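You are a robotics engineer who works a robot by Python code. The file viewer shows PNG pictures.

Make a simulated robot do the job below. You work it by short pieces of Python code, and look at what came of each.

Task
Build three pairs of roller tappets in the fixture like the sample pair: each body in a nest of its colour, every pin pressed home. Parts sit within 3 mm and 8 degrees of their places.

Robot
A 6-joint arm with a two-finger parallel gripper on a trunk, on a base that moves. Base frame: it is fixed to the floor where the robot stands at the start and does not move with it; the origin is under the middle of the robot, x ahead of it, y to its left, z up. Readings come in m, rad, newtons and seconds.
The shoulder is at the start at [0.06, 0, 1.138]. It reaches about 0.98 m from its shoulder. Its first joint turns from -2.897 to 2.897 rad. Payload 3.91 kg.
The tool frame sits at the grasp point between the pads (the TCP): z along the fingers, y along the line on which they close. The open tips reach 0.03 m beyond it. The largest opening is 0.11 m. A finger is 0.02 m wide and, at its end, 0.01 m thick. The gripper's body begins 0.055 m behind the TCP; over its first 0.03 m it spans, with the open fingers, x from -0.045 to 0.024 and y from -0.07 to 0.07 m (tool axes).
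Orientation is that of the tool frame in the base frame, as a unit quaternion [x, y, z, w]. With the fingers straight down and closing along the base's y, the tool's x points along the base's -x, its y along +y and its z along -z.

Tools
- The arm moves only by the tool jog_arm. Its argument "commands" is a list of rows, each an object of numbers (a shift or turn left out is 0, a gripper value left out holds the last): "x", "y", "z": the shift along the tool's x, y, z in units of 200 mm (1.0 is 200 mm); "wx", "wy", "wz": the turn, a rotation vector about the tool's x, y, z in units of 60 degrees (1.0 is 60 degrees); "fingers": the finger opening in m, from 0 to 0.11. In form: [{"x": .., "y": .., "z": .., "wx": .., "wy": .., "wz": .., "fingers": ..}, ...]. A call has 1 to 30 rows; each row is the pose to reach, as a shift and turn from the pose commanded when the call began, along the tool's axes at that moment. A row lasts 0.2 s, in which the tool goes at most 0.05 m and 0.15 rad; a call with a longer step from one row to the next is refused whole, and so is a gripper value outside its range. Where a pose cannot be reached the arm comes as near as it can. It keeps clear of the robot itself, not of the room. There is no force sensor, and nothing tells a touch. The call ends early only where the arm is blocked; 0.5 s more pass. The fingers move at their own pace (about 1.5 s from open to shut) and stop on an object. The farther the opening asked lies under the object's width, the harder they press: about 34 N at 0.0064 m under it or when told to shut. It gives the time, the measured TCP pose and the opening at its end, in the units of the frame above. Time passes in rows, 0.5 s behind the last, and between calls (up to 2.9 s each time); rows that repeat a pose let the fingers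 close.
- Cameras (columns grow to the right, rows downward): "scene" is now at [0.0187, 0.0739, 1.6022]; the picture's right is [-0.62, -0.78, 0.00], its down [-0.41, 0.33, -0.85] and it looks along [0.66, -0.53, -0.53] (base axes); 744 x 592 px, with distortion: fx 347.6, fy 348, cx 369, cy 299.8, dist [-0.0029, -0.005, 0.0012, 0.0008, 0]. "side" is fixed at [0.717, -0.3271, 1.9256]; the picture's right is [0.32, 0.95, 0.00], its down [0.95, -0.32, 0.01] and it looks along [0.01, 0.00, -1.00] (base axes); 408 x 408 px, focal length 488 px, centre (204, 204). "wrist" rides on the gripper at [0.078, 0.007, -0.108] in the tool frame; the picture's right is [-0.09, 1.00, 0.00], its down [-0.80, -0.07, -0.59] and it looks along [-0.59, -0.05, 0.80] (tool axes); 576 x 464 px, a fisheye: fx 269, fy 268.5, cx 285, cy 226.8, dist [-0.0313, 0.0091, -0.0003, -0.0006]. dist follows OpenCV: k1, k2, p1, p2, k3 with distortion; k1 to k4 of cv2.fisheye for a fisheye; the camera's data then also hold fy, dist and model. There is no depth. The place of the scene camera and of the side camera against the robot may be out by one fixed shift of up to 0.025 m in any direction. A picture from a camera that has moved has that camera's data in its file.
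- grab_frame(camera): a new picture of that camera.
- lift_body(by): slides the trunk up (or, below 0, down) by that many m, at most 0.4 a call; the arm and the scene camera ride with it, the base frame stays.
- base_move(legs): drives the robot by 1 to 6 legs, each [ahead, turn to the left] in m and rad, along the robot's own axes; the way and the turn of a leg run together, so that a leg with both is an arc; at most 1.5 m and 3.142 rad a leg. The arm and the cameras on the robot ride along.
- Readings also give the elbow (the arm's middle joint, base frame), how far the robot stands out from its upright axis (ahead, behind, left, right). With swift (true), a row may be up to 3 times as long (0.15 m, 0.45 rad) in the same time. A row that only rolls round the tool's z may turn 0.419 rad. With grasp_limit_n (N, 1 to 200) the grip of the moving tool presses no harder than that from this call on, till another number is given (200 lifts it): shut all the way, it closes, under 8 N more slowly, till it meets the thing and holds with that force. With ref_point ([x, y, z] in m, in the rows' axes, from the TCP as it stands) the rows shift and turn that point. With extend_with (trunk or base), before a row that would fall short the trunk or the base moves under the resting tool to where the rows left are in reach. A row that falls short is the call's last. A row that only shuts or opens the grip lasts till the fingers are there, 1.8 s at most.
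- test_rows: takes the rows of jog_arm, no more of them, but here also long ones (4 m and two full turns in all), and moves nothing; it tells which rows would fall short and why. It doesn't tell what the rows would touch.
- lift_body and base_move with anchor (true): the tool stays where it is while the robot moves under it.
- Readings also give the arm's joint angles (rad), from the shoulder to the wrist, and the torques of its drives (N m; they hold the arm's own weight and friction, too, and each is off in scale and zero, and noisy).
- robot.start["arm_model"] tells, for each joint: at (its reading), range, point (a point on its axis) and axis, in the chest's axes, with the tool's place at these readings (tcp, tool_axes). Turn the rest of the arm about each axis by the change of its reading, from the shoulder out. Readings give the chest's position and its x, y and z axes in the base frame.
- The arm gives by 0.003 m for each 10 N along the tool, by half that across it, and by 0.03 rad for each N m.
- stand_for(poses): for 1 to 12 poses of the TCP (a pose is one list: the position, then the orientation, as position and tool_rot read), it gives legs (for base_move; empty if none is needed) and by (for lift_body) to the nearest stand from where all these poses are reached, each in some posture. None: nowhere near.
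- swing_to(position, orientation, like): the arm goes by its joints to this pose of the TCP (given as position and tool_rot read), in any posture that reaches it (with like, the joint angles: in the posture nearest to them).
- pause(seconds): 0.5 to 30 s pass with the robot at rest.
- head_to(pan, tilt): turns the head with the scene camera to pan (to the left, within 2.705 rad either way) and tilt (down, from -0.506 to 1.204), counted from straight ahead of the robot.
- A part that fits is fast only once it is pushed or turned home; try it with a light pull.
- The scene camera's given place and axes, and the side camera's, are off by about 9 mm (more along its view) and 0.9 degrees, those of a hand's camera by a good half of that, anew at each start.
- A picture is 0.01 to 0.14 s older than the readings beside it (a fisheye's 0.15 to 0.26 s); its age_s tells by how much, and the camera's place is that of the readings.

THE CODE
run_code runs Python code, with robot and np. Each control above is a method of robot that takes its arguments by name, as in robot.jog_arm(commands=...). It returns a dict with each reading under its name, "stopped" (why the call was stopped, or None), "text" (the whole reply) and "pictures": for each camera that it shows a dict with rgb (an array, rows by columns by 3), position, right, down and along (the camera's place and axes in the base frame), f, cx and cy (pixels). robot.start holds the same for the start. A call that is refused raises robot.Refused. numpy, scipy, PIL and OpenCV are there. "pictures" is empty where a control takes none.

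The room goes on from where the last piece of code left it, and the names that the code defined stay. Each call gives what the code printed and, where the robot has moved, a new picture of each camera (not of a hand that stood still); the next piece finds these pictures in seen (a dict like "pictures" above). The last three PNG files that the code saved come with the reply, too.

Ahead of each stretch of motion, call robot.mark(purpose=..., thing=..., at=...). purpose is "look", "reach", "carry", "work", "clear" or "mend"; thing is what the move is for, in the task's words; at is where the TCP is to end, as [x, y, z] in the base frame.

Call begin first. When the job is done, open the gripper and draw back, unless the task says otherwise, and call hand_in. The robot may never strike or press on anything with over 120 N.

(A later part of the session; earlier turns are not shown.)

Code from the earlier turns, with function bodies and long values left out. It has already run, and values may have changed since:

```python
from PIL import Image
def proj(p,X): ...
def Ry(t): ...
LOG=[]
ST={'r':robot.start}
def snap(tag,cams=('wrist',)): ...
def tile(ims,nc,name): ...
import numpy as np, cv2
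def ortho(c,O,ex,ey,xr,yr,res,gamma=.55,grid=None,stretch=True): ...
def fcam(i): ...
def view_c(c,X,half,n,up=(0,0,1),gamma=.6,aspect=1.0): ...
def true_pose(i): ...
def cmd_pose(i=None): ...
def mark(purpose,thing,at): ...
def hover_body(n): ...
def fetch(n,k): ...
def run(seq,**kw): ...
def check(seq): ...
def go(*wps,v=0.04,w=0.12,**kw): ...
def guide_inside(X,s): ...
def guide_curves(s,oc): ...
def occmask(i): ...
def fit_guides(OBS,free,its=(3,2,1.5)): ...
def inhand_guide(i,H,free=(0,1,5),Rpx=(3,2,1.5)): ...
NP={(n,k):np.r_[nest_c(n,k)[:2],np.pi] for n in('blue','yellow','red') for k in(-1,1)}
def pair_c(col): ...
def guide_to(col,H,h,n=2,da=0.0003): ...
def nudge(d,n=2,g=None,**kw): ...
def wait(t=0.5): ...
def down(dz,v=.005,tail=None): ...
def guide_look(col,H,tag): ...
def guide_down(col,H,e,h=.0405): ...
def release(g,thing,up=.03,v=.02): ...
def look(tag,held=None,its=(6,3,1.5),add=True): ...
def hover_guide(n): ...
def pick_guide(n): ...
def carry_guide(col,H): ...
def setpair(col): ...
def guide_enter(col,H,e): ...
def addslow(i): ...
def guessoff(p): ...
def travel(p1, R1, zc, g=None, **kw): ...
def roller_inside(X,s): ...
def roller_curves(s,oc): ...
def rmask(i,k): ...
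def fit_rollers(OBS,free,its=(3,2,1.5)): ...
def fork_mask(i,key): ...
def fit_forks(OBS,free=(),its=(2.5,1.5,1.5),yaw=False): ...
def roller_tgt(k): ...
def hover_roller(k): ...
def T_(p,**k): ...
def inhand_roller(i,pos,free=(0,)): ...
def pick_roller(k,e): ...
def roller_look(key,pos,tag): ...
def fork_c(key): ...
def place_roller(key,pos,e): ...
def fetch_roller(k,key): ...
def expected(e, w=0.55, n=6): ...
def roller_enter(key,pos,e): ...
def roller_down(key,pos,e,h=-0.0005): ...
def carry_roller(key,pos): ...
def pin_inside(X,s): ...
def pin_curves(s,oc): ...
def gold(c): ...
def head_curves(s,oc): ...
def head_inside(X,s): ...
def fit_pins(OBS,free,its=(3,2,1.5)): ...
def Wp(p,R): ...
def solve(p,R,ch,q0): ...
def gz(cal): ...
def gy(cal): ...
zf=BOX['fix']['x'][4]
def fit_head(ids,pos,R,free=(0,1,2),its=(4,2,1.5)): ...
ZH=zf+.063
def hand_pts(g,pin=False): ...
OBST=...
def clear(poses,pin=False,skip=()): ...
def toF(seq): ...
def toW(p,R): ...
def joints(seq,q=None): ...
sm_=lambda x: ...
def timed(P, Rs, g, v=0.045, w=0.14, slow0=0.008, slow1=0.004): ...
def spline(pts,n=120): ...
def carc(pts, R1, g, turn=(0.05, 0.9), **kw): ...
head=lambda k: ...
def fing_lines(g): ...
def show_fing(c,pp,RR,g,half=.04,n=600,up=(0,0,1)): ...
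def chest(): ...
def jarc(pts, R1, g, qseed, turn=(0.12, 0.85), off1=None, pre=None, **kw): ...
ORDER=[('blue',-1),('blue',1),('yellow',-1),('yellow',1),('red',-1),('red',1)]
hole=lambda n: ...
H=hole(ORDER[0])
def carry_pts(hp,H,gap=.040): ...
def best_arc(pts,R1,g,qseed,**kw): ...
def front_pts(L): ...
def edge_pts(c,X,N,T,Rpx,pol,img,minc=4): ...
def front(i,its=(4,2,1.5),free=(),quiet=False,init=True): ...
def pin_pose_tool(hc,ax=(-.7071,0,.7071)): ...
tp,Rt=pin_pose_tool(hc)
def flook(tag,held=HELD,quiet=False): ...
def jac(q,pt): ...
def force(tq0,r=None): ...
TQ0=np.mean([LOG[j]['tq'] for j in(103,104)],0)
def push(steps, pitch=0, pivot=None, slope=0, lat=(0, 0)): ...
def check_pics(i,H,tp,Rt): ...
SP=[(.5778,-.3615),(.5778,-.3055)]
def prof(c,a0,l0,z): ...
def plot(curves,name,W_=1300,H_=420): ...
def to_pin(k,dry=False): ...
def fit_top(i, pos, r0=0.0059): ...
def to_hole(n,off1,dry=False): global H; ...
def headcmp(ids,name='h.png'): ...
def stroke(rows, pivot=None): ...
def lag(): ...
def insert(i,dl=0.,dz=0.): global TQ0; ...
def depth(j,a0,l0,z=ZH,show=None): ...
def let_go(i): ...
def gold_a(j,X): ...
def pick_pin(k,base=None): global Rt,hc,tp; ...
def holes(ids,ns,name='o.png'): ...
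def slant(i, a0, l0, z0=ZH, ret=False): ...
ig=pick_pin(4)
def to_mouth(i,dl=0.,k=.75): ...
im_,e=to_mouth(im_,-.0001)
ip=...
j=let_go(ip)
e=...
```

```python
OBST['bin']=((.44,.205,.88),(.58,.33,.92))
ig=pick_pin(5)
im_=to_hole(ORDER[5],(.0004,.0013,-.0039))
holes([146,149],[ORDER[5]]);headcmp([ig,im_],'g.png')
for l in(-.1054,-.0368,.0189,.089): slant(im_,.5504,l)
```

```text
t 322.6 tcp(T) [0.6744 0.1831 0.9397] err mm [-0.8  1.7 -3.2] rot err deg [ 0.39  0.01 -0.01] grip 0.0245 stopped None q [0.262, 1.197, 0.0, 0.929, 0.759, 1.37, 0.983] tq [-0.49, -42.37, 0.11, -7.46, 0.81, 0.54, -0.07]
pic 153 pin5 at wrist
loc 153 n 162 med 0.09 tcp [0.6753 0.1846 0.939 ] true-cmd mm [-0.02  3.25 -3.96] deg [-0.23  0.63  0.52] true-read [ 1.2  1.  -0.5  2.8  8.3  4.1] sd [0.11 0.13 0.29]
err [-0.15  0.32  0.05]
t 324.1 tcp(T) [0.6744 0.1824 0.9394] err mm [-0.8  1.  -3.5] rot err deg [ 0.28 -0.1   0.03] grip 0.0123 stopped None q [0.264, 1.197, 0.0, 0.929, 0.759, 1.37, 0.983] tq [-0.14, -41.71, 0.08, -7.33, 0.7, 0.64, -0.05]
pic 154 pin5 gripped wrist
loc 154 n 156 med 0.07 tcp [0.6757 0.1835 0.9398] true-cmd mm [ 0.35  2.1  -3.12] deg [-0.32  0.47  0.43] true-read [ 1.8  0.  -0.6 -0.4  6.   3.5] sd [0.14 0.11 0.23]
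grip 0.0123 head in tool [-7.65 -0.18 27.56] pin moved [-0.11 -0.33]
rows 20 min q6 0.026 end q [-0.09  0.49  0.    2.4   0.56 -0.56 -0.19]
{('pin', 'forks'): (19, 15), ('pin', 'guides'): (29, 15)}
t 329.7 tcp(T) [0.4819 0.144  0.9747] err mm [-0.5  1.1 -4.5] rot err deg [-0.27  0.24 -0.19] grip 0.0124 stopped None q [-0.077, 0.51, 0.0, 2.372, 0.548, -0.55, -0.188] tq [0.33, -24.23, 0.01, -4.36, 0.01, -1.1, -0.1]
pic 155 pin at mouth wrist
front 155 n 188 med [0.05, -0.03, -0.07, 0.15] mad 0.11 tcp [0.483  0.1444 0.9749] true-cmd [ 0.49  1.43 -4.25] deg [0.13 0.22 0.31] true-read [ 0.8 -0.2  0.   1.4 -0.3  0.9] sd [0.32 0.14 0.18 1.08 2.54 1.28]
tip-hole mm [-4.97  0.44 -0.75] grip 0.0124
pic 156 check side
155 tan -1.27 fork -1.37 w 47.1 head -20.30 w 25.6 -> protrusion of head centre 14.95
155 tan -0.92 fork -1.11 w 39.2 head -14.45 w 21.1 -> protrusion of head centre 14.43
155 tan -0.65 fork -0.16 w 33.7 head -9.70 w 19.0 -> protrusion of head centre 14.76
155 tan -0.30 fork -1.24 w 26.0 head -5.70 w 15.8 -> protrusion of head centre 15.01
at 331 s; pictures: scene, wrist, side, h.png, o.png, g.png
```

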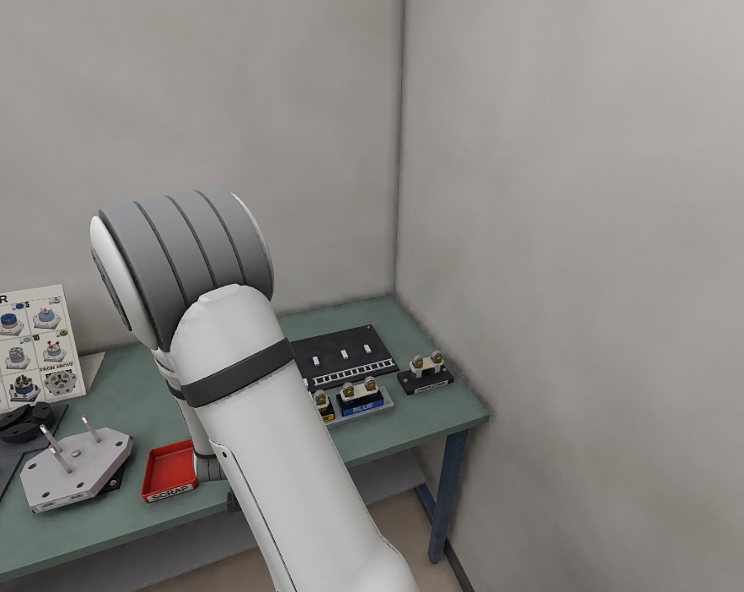

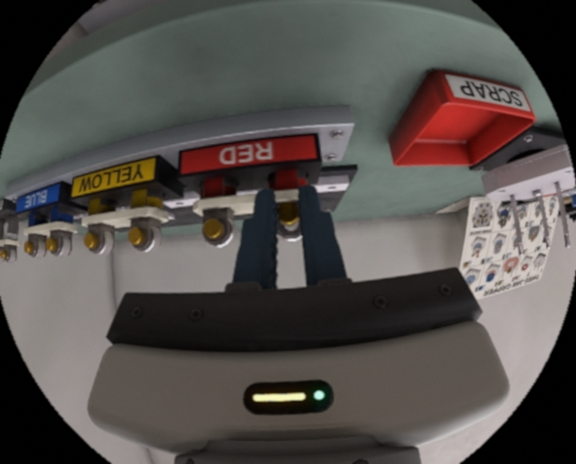

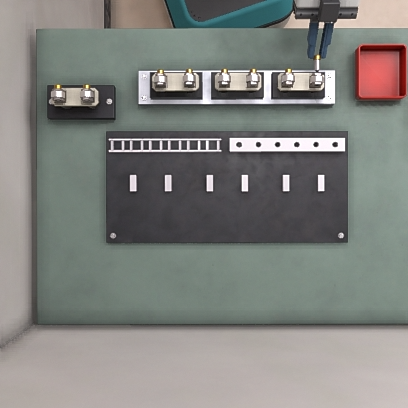

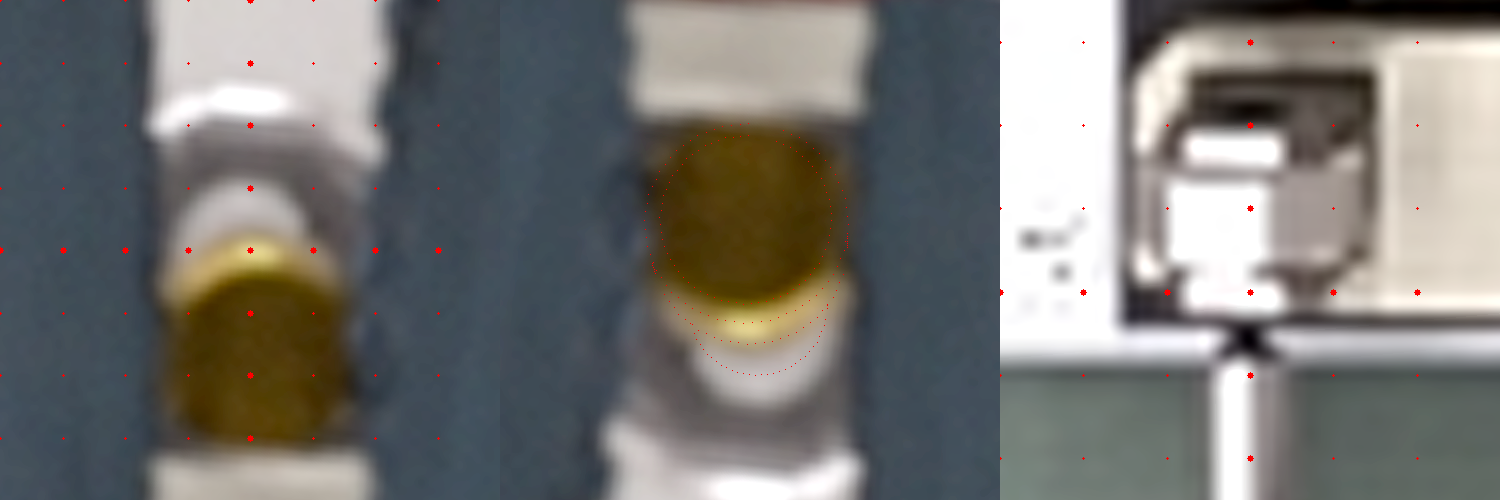

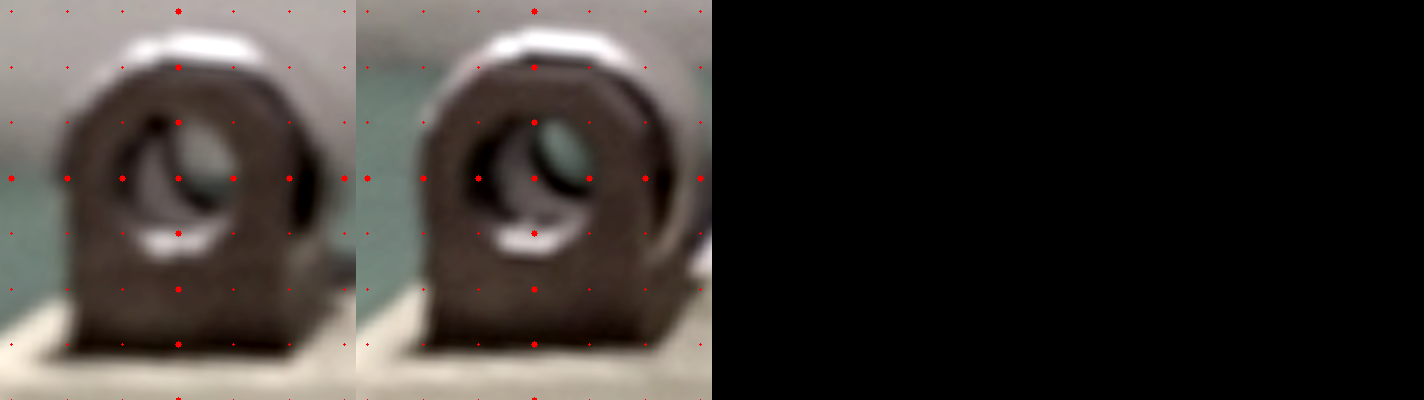

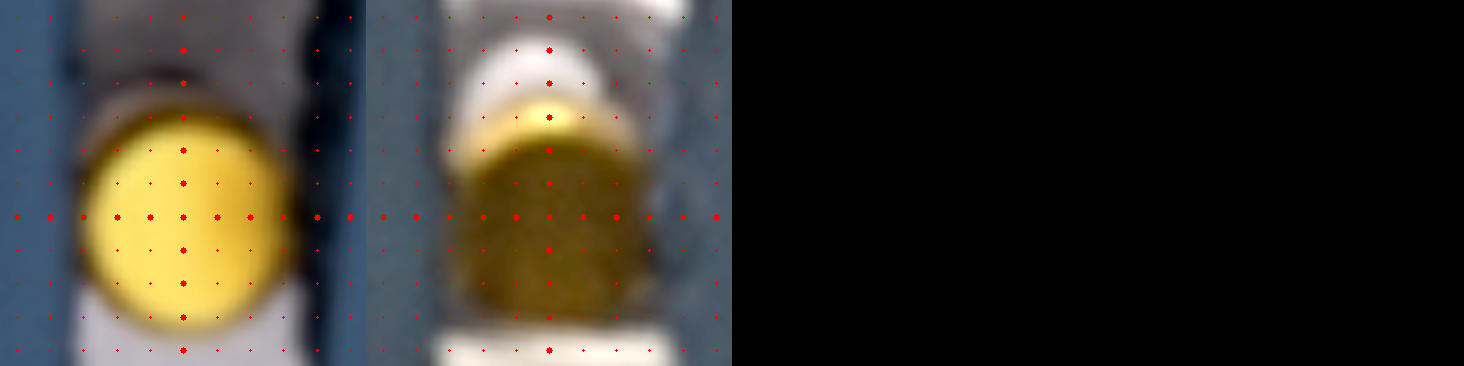

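```python
ip=insert(im_,dl=.0004,dz=0.0);j=len(LOG)-1
print('depth',depth(j,.5504,H[1]))
pp,RR=true_pose(ip);print('tip a %.4f'%(pp+RR@tp)[0],'tcp',pp)
```

```text
t 332.4 tcp(T) [0.4969 0.1428 0.9767] err mm [-2.4  0.  -3. ] rot err deg [-0.23 -0.03 -0.3 ] grip 0.0124 stopped None q [-0.059, 0.522, 0.0, 2.334, 0.548, -0.531, -0.209] tq [0.61, -24.34, 0.05, -4.75, 0.06, -1.69, 0.04]
half in: F [ 1.5 -1.   0.7] lag [-1.8 -1.   1.4]
t 334.3 tcp(T) [0.5118 0.1445 0.9778] err mm [-9.9  2.2 -0.5] rot err deg [-0.1   0.07 -0.34] grip 0.0124 stopped None q [-0.044, 0.536, 0.0, 2.271, 0.592, -0.456, -0.276] tq [2.08, -23.25, 0.09, -10.12, -0.29, -3.38, -0.01]
pic 157 pin pressed wrist
front 157 n 156 med [-0.01, 0.05, -0.07, 0.18] mad 0.10 tcp [0.5135 0.1447 0.9772] true-cmd [-8.3   2.27 -1.05] deg [-0.06 -0.03  0.34] true-read [ 1.6 -0.5 -0.8  1.  -1.5  1.5] sd [0.29 0.13 0.15 1.18 2.48 1.35]
pressed: tip-hole mm [25.27  0.71  0.43] F [17.1 -0.4 -5. ] [14.3 -0.5 -2.4] grip 0.0124
pic 158 check side
depth (np.float64(-12.48), np.float64(12.95), np.float64(25.43))
tip a 0.5651 tcp [0.5135 0.1447 0.9772]
at 335 s; pictures: scene, wrist, side, h.png
```

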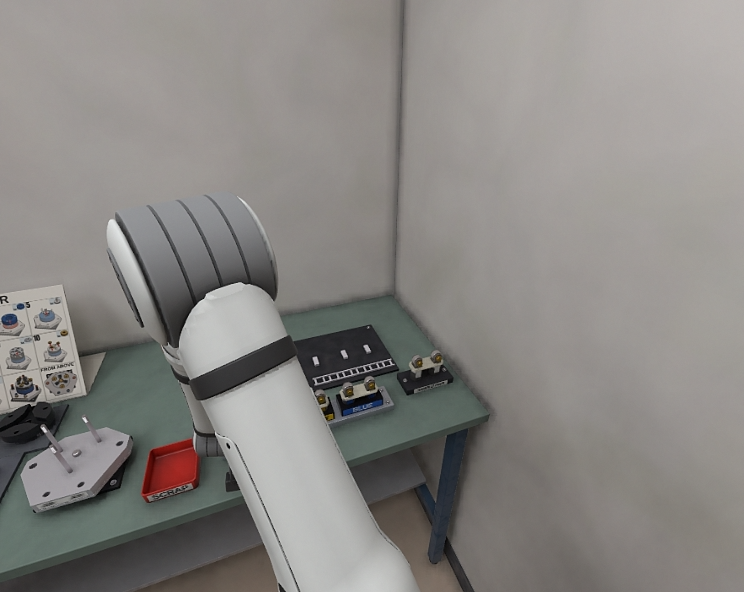

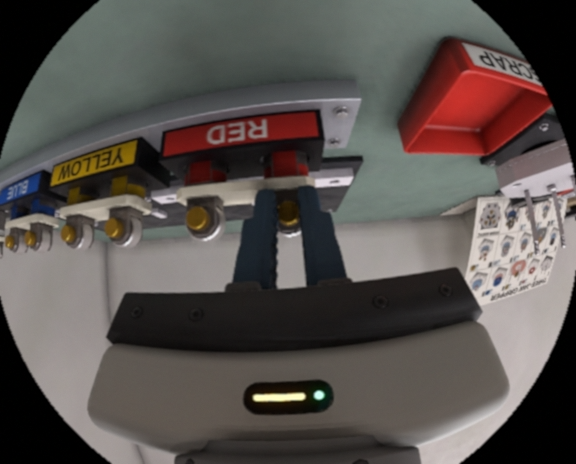

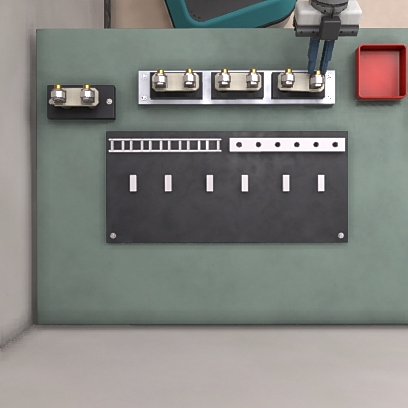

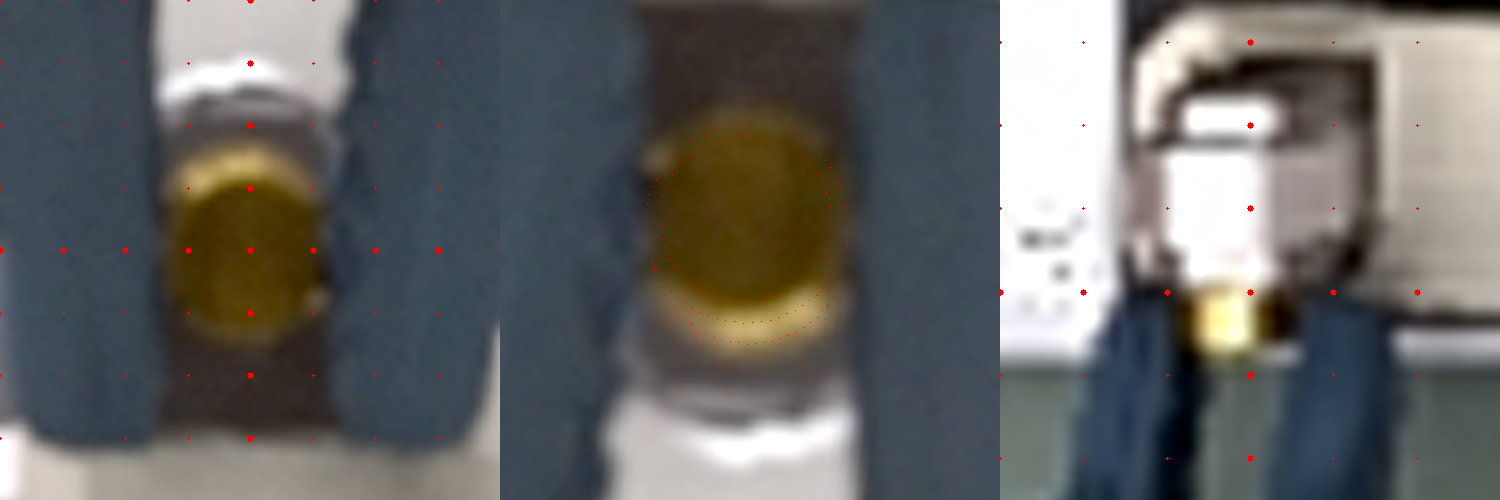

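```python
pp,RR=true_pose(ip);pc,Rc=cmd_pose();free=np.array([.0012,.0016,-.0035]);d=(pp-pc)-free+[-.003,0,-.0005];d[1]*=.5
stroke([(*(d*.35),-.5),(*(d*.8),-1.2),(*(d+[-.002,0,0]),-1.8),(*(d+[-.005,0,.0005]),-2.5),(*(d+[-.007,0,.001]),-2.5)])
F=force(TQ0);i,pp,RR=flook('pin5 pull');print('tip-hole mm',np.round((pp+RR@tp-H)*1000,2),'F',F,force(TQ0));j=check_pics(i,H,tp,Rt)
try: print('depth',depth(j,.5504-.003,H[1]),'first pin when pulled',depth(114,.5504-.003,-.1612))
except Exception as e: print(e)
```

```text
t 336.5 tcp(T) [0.5053 0.1445 0.9757] err mm [ 3.8  1.9 -3.2] rot err deg [-0.17 -0.29 -0.25] grip 0.0124 stopped None q [-0.059, 0.538, 0.0, 2.321, 0.536, -0.555, -0.201] tq [-1.59, -25.18, 0.15, -1.17, 0.23, -0.05, -0.01]
pic 159 pin5 pull wrist
front 159 n 160 med [0.01, 0.05, -0.0, 0.2] mad 0.09 tcp [0.5059 0.1449 0.9751] true-cmd [ 4.2   2.17 -3.85] deg [ 0.01 -0.46  0.35] true-read [ 0.6  0.1 -0.4  0.8 -0.6  1.2] sd [0.3  0.13 0.15 1.13 2.52 1.38]
tip-hole mm [18.36  0.99  0.97] F [-9.4  0.6  2.9] [-6.9  0.5  0.5]
pic 160 check side
depth (np.float64(-16.87), np.float64(8.45), np.float64(25.32)) first pin when pulled (np.float64(-16.02), np.float64(8.4), np.float64(24.41))
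at 338 s; pictures: scene, wrist, side, h.png
```

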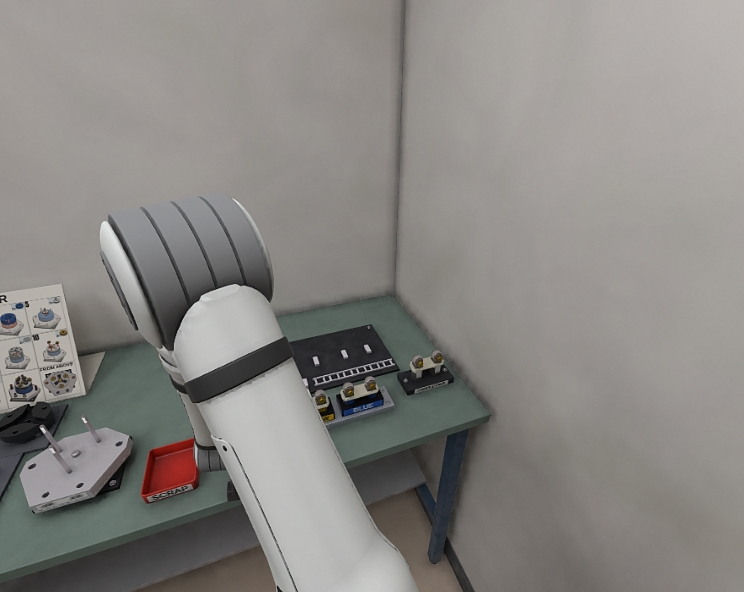

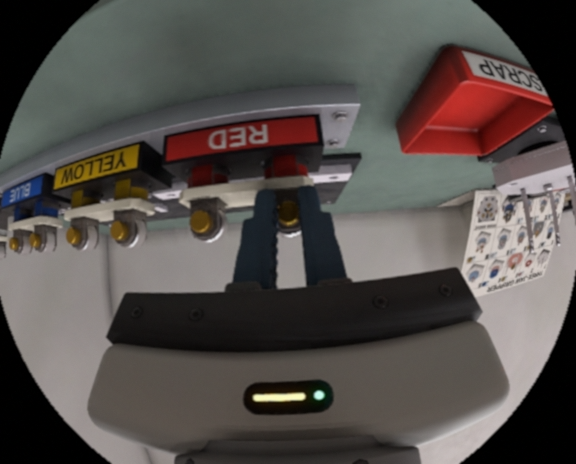

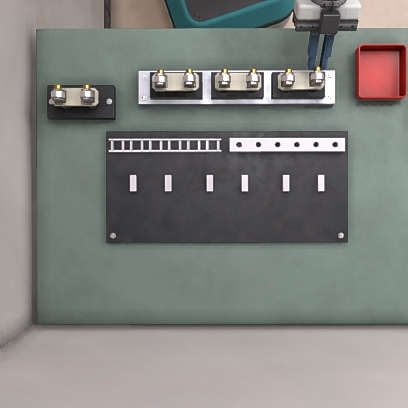

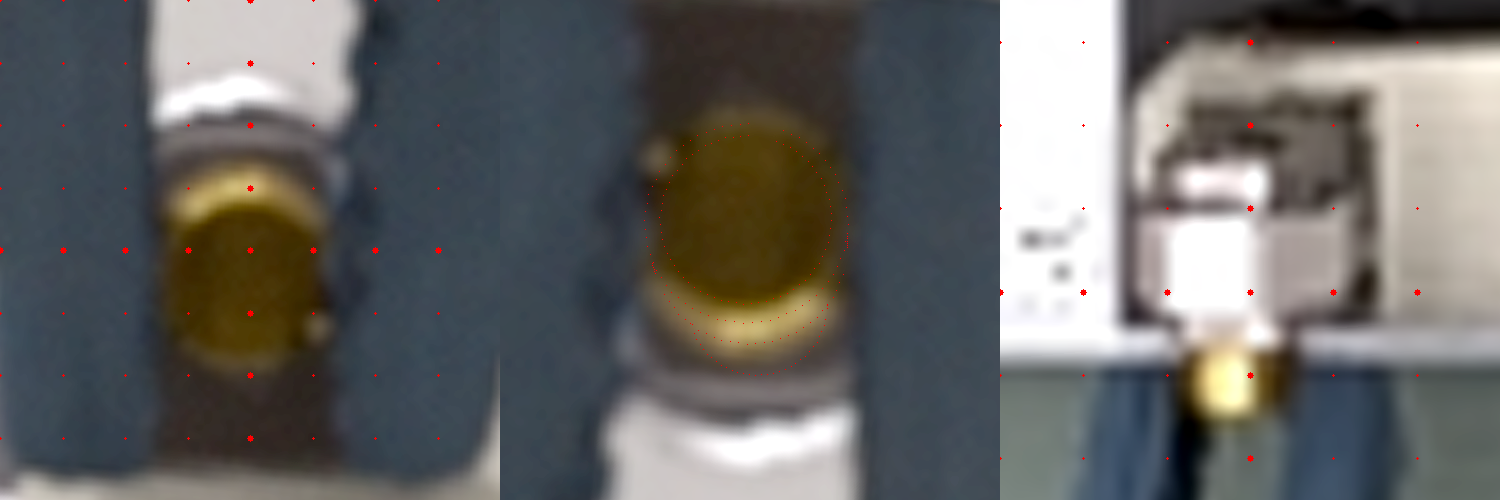

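```python
pp,RR=true_pose(159);mark('clear','pin',pp+[-.06,0,.085])
rows=[(.003,0,-.0004,.5),(.006,0,-.0008,1),(.006,0,-.0008,1,.026),(.002,0,-.0008,1,.026),(-.006,0,0,1,.026),(-.02,0,.005,1,.04),(-.036,0,.022,0,.04),(-.049,0,.05,-2,.04),(-.055,0,.074,-3,.04),(-.057,0,.084,-3,.04)]
pc,Rc=cmd_pose();R=Ry(np.radians(-3))@Rc;print(solve(pc+Rc@tp+[-.057,0,.084]-R@tp,R,chest(),np.array(ST['r']['joint angles'])))
rows=[r[:3]+(1 if j>4 else r[3],)+r[4:] for j,r in enumerate(rows)]
stroke(rows)
i,pp,RR=flook('final',None);IF=i
ps=snap('final',('side','scene'));JS=len(LOG)-2
Image.fromarray(LOG[i]['rgb']).resize((1152,928),Image.BICUBIC).save('w.png')
Image.fromarray(ortho(fcam(JS),[.5504,-.1,ZH],[0,-1,0],[-1,0,0],(-.30,.31),(-.07,.045),.0004,gamma=1,grid=None)).save('o.png')
for n in ORDER: print(n,depth(JS,.5504,NP[n][1]))
```

```text
(array([-0.1365,  0.2366,  0.    ,  2.4905,  0.758 , -0.51  , -0.3755]), np.float64(4.028794888157733e-11), np.float64(0.07515926753980118))
t 340.5 tcp(T) [0.4448 0.1463 1.0599] err mm [-0.   3.8 -4. ] rot err deg [-0.54  0.17 -0.2 ] grip 0.0404 stopped None q [-0.127, 0.225, 0.0, 2.45, 0.874, -0.405, -0.506] tq [0.37, -16.77, 0.17, -5.8, 0.0, -1.05, -0.03]
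pic 161 final wrist
front 161 n 191 med [-0.07, -0.18, -0.27, 0.22] mad 0.25 tcp [0.4452 0.1467 1.0602] true-cmd [ 0.27  3.88 -3.67] deg [0.18 0.04 0.37] true-read [-0.   0.3 -0.2  0.  -0.4 -1.1] sd [0.55 0.29 0.37 1.47 2.47 1.51]
pic 162 final side
pic 163 final scene
('blue', -1) (np.float64(-15.09), np.float64(9.48), np.float64(24.57))
('blue', 1) (np.float64(-16.38), np.float64(8.86), np.float64(25.23))
('yellow', -1) (np.float64(-16.52), np.float64(8.94), np.float64(25.47))
('yellow', 1) (np.float64(-16.57), np.float64(9.07), np.float64(25.64))
('red', -1) (np.float64(-16.4), np.float64(9.1), np.float64(25.5))
('red', 1) (np.float64(-16.33), np.float64(9.18), np.float64(25.51))
at 341 s; pictures: scene, wrist, side, w.png, o.png
```

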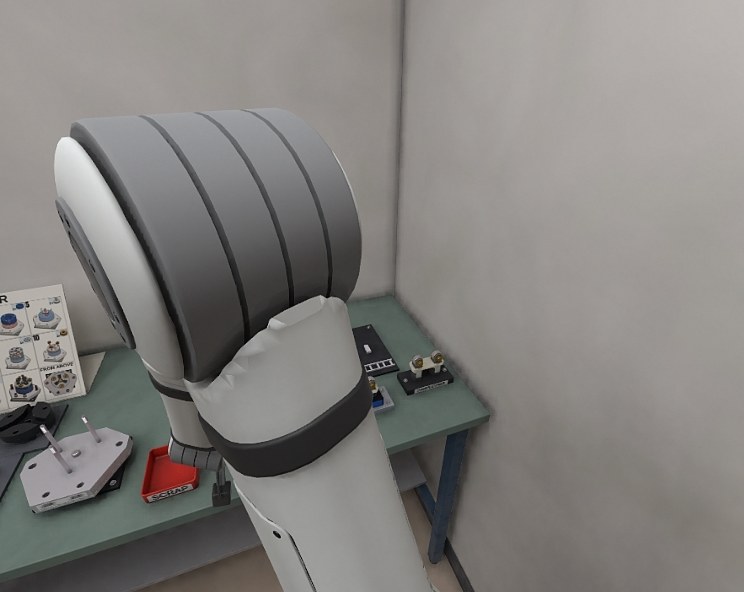

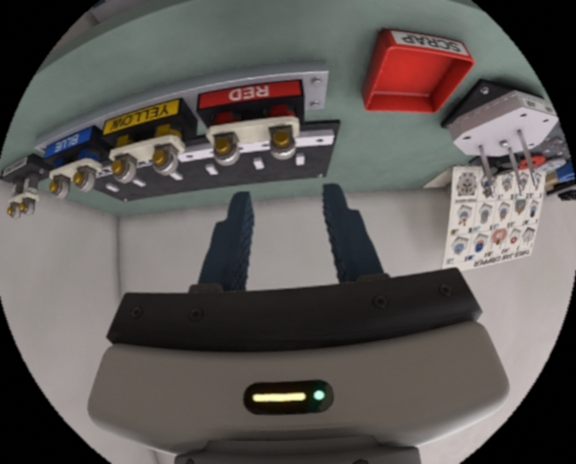

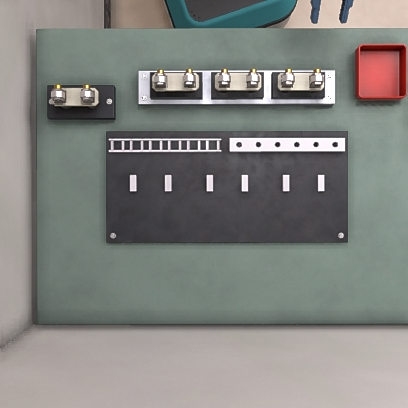

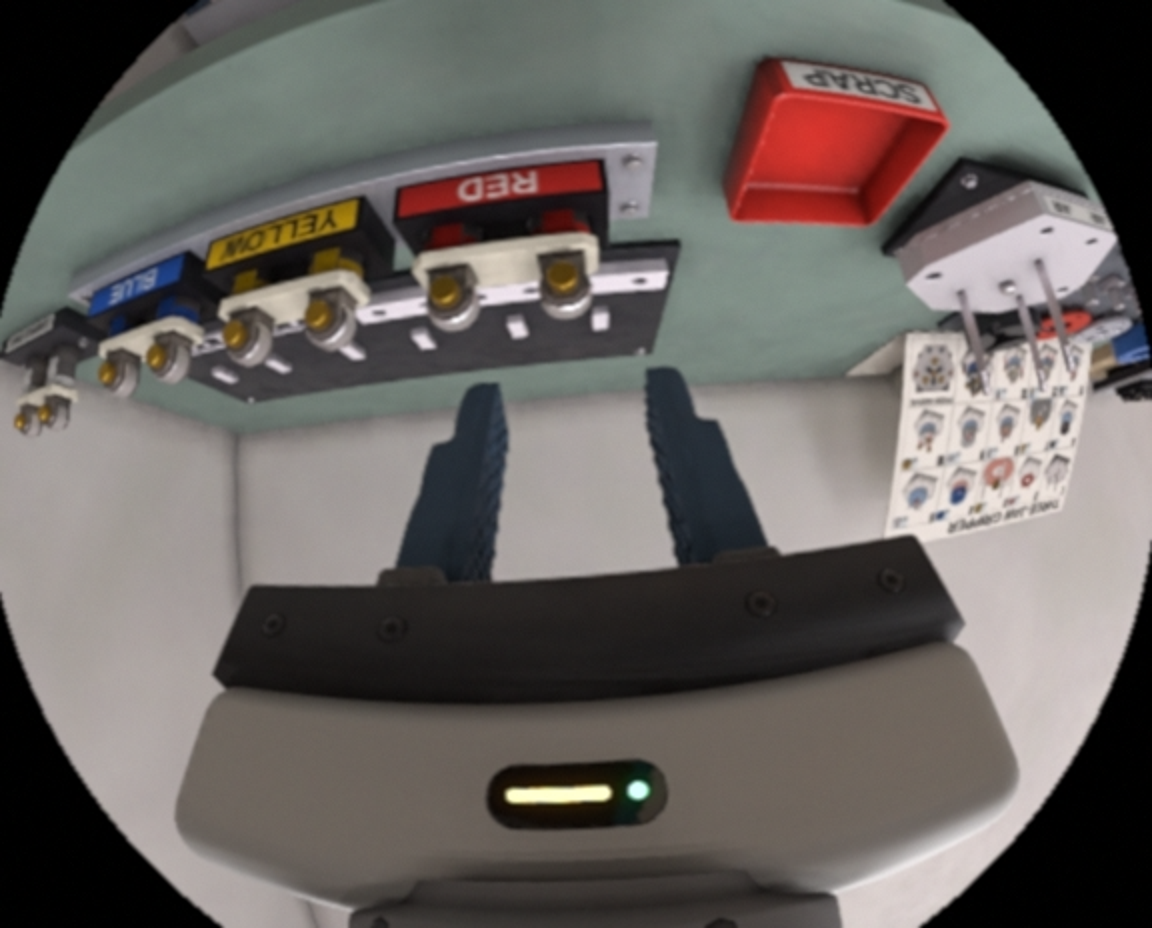

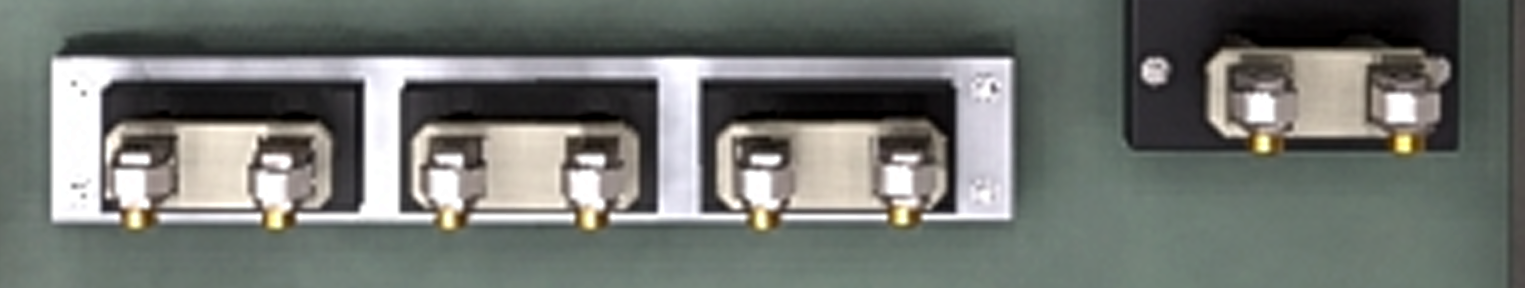

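```python
def edges_(i,a0,l0,z0=ZH):
    c=fcam(i);o=c['position'];t=(l0-o[1])/(a0-o[0]);s=(o[2]-z0)/(a0-o[0]);Ls=np.arange(-.04,.04,.00005)
    def line(zs):
        X=np.array([(a0,l0+l,z0+z) for l in Ls for z in zs]);uv=proj(c,X).astype(np.float32)
        return cv2.remap(c['rgb'].astype(np.float32),uv[:,0].reshape(len(Ls),-1),uv[:,1].reshape(len(Ls),-1),cv2.INTER_CUBIC).mean(1)
    def edge(g,x,sg,w_=.003):
        d=np.convolve(np.gradient(g),np.ones(7)/7,'same');w=np.where(np.abs(Ls-x)<w_)[0];k=w[(sg*d[w]).argmax()];kk=np.arange(k-30,k+31);ww=np.clip(sg*d[kk]-.4*sg*d[k],0,None);return (Ls[kk]*ww).sum()/ww.sum()
    hw=.0102+.0108*abs(t);g=line(np.linspace(-.0135,-.0115,5)).mean(1);fl,fr=edge(g,-hw-.0005,-1),edge(g,hw-.001,1)
    im=line(np.linspace(-.0012,.0012,5)-.019*s);ho=edge(im[:,2],(fl+fr)/2+.0188*t-.0075,-1)
    pic=ortho(c,[a0,l0+(fl+fr)/2,z0],[0,-1,0],[0,0,-1],(-.022,.034),(-.016,.022),.00015,gamma=.7,grid=.005)[:250,:370]
    return t,fl,fr,ho,pic
ims=[]
for nm,i,a0,l0,z0 in(('sample',101,.580,-.3055,ZH+.001),('sample',103,.580,-.3055,ZH+.001),('blue-1',128,.5504,-.1612,ZH),('blue+1',138,.5504,-.1054,ZH),('yel-1',146,.5504,-.0368,ZH),('yel-1',148,.5504,-.0368,ZH),('yel+1',155,.5504,.0189,ZH),('yel+1',159,.5504,.0189,ZH),
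    ('sample',105,.580,-.3615,ZH+.001),('blue-1',138,.5504,-.1612,ZH),('blue+1',146,.5504,-.1054,ZH),('yel-1',155,.5504,-.0368,ZH)):
    t,fl,fr,ho,pic=edges_(i,a0,l0,z0);ims.append(pic)
    print(nm,i,'tan %.2f'%t,'outer face in front of fork centre %.2f mm'%(((ho-(fl+fr)/2)+.0068)/t*1000))
tile(ims,4,'o.png')
sh=[[],[]]
for n in ORDER: depth(JS,.5504,NP[n][1],show=sh)
depth(JS,*SP[1],ZH+.001,show=sh)
cur=[]
for x,y in sh[0]:
    w=(x>22.5)&(x<28);k=np.where(w)[0][y[w].argmax()];cur.append((x-x[k]+25,y))
plot([cur],'p.png',H_=600)
```

```text
sample 101 tan -0.63 outer face in front of fork centre 19.42 mm
sample 103 tan -0.67 outer face in front of fork centre 18.64 mm
blue-1 128 tan -0.65 outer face in front of fork centre 19.04 mm
blue+1 138 tan -0.65 outer face in front of fork centre 19.30 mm
yel-1 146 tan -0.64 outer face in front of fork centre 19.33 mm
yel-1 148 tan -0.66 outer face in front of fork centre 19.18 mm
yel+1 155 tan -0.65 outer face in front of fork centre 19.60 mm
yel+1 159 tan -0.73 outer face in front of fork centre 19.47 mm
sample 105 tan -0.96 outer face in front of fork centre 19.14 mm
blue-1 138 tan -0.92 outer face in front of fork centre 18.96 mm
blue+1 146 tan -0.98 outer face in front of fork centre 19.80 mm
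yel-1 155 tan -0.92 outer face in front of fork centre 19.20 mm
at 341 s; pictures: o.png, p.png
```

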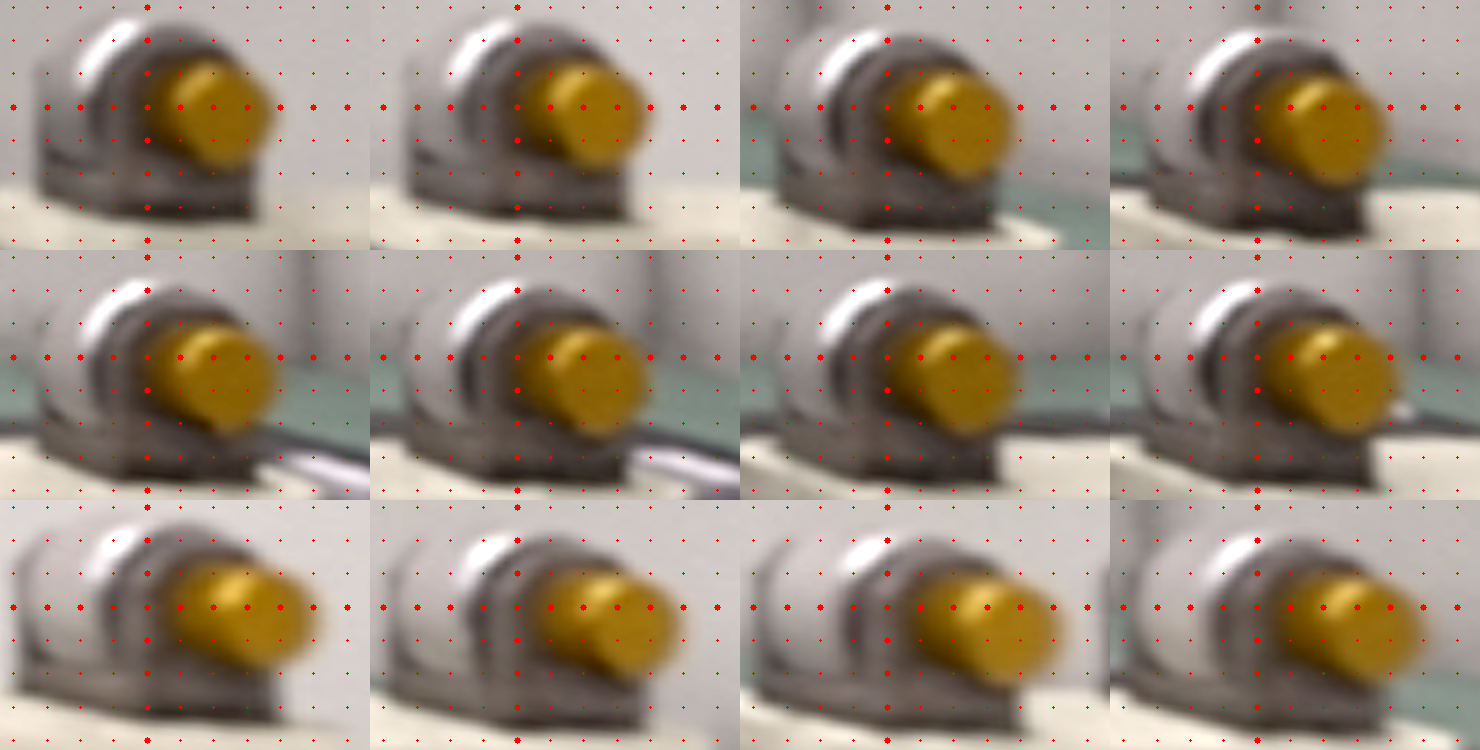

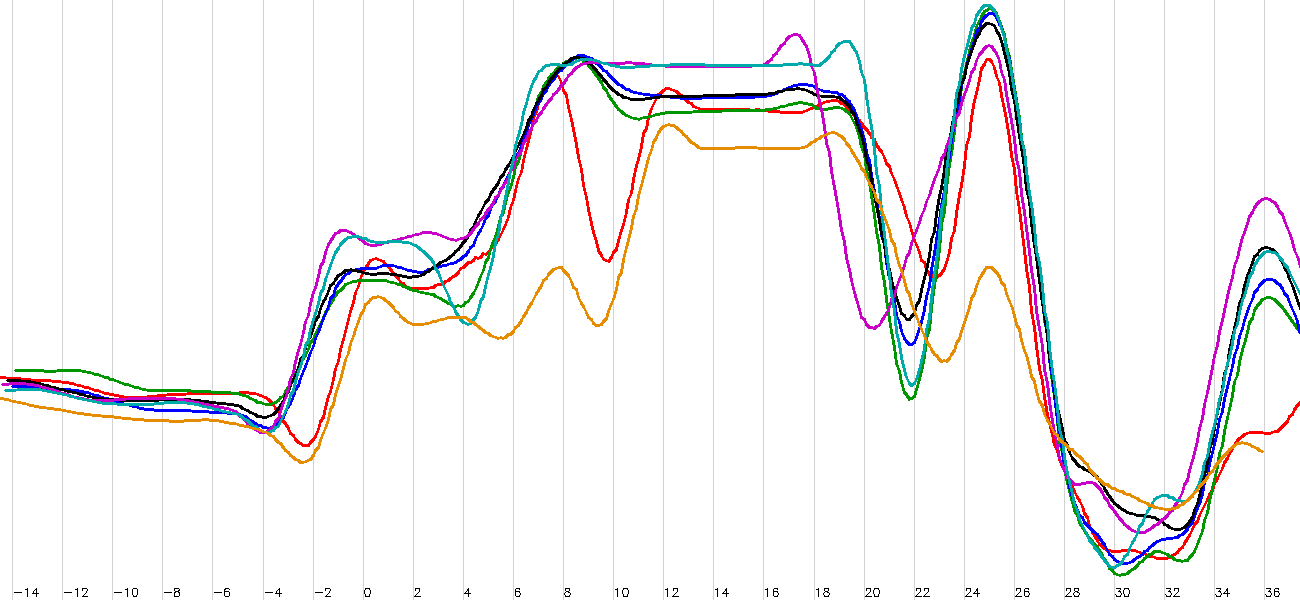

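```python
c=fcam(IF)
a=ortho(c,[.533,0,zf],[0,-1,0],[0,0,-1],(-.19,.19),(-.09,.005),.00026,gamma=.6)
for z in(.040,.048): cv2.line(a,(0,int((.09-z)/.00026)),(a.shape[1],int((.09-z)/.00026)),(255,0,0))
b=ortho(fcam(146),[.533,0,zf],[0,-1,0],[0,0,-1],(-.19,.19),(-.09,.005),.00026,gamma=.6)
for z in(.040,.048): cv2.line(b,(0,int((.09-z)/.00026)),(b.shape[1],int((.09-z)/.00026)),(255,0,0))
Image.fromarray(np.vstack([a,b])).save('o.png')
tile([view_c(c,hole(n)+[.004,0,0],.024,360,(0,0,1),.65)['rgb'] for n in ORDER[::-1][:4]],4,'h.png')
```

```text
at 341 s; pictures: o.png, h.png
```

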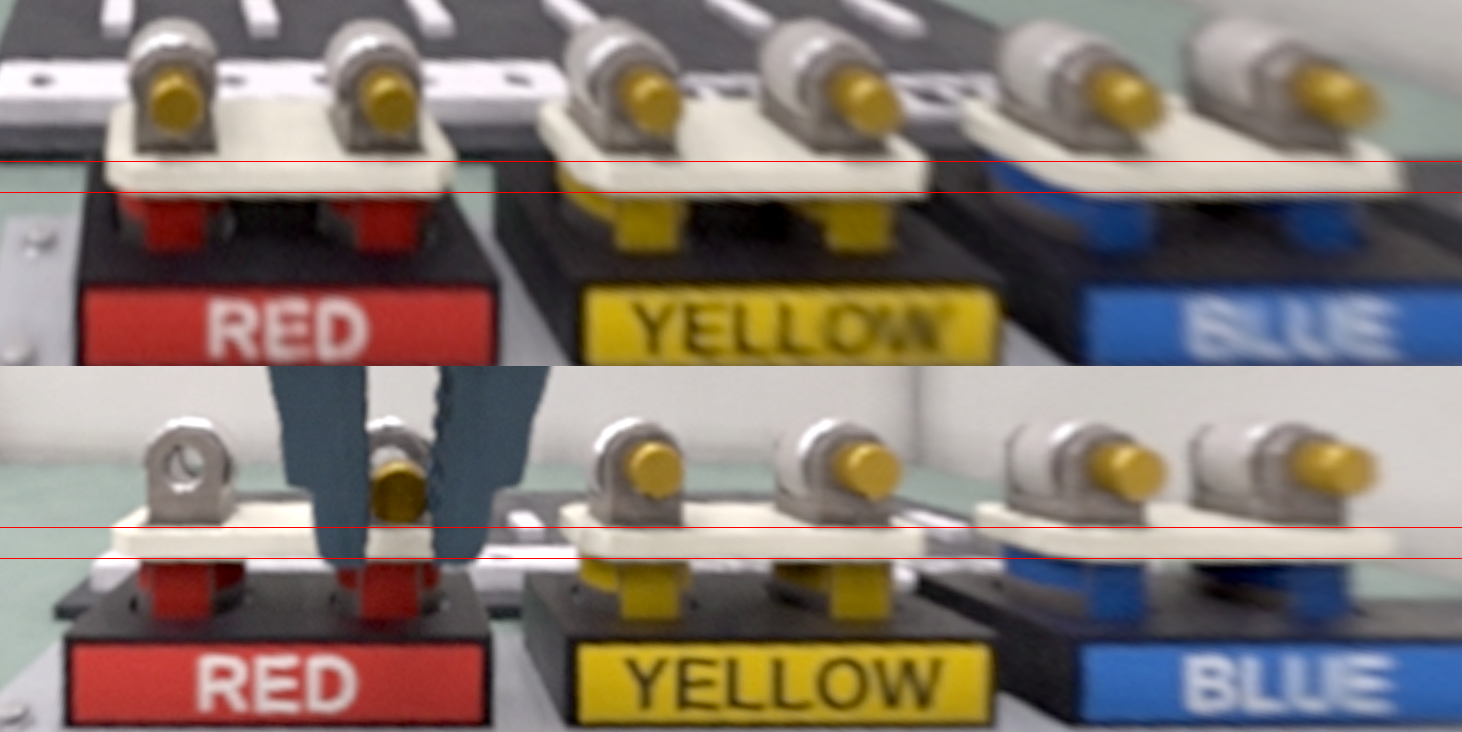

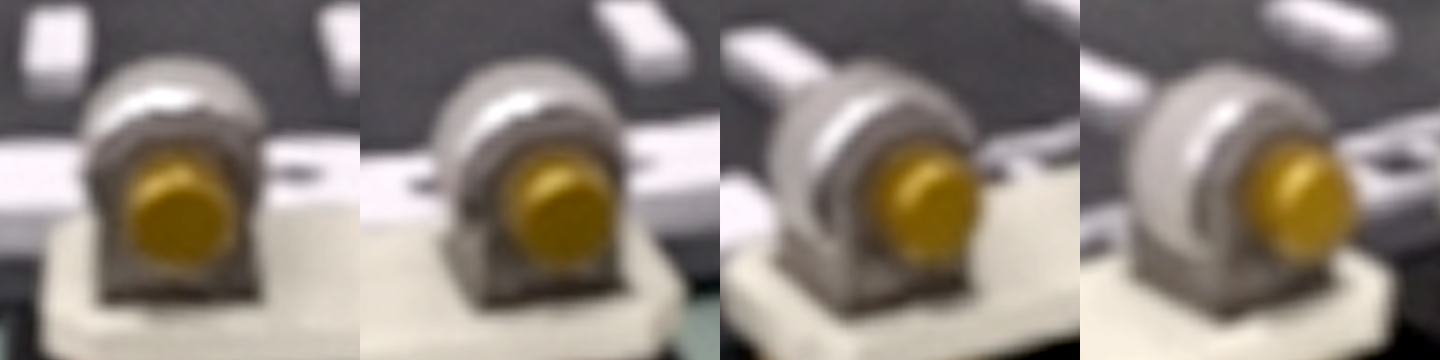

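Request:
hand_in()

```text
Handed in.
```

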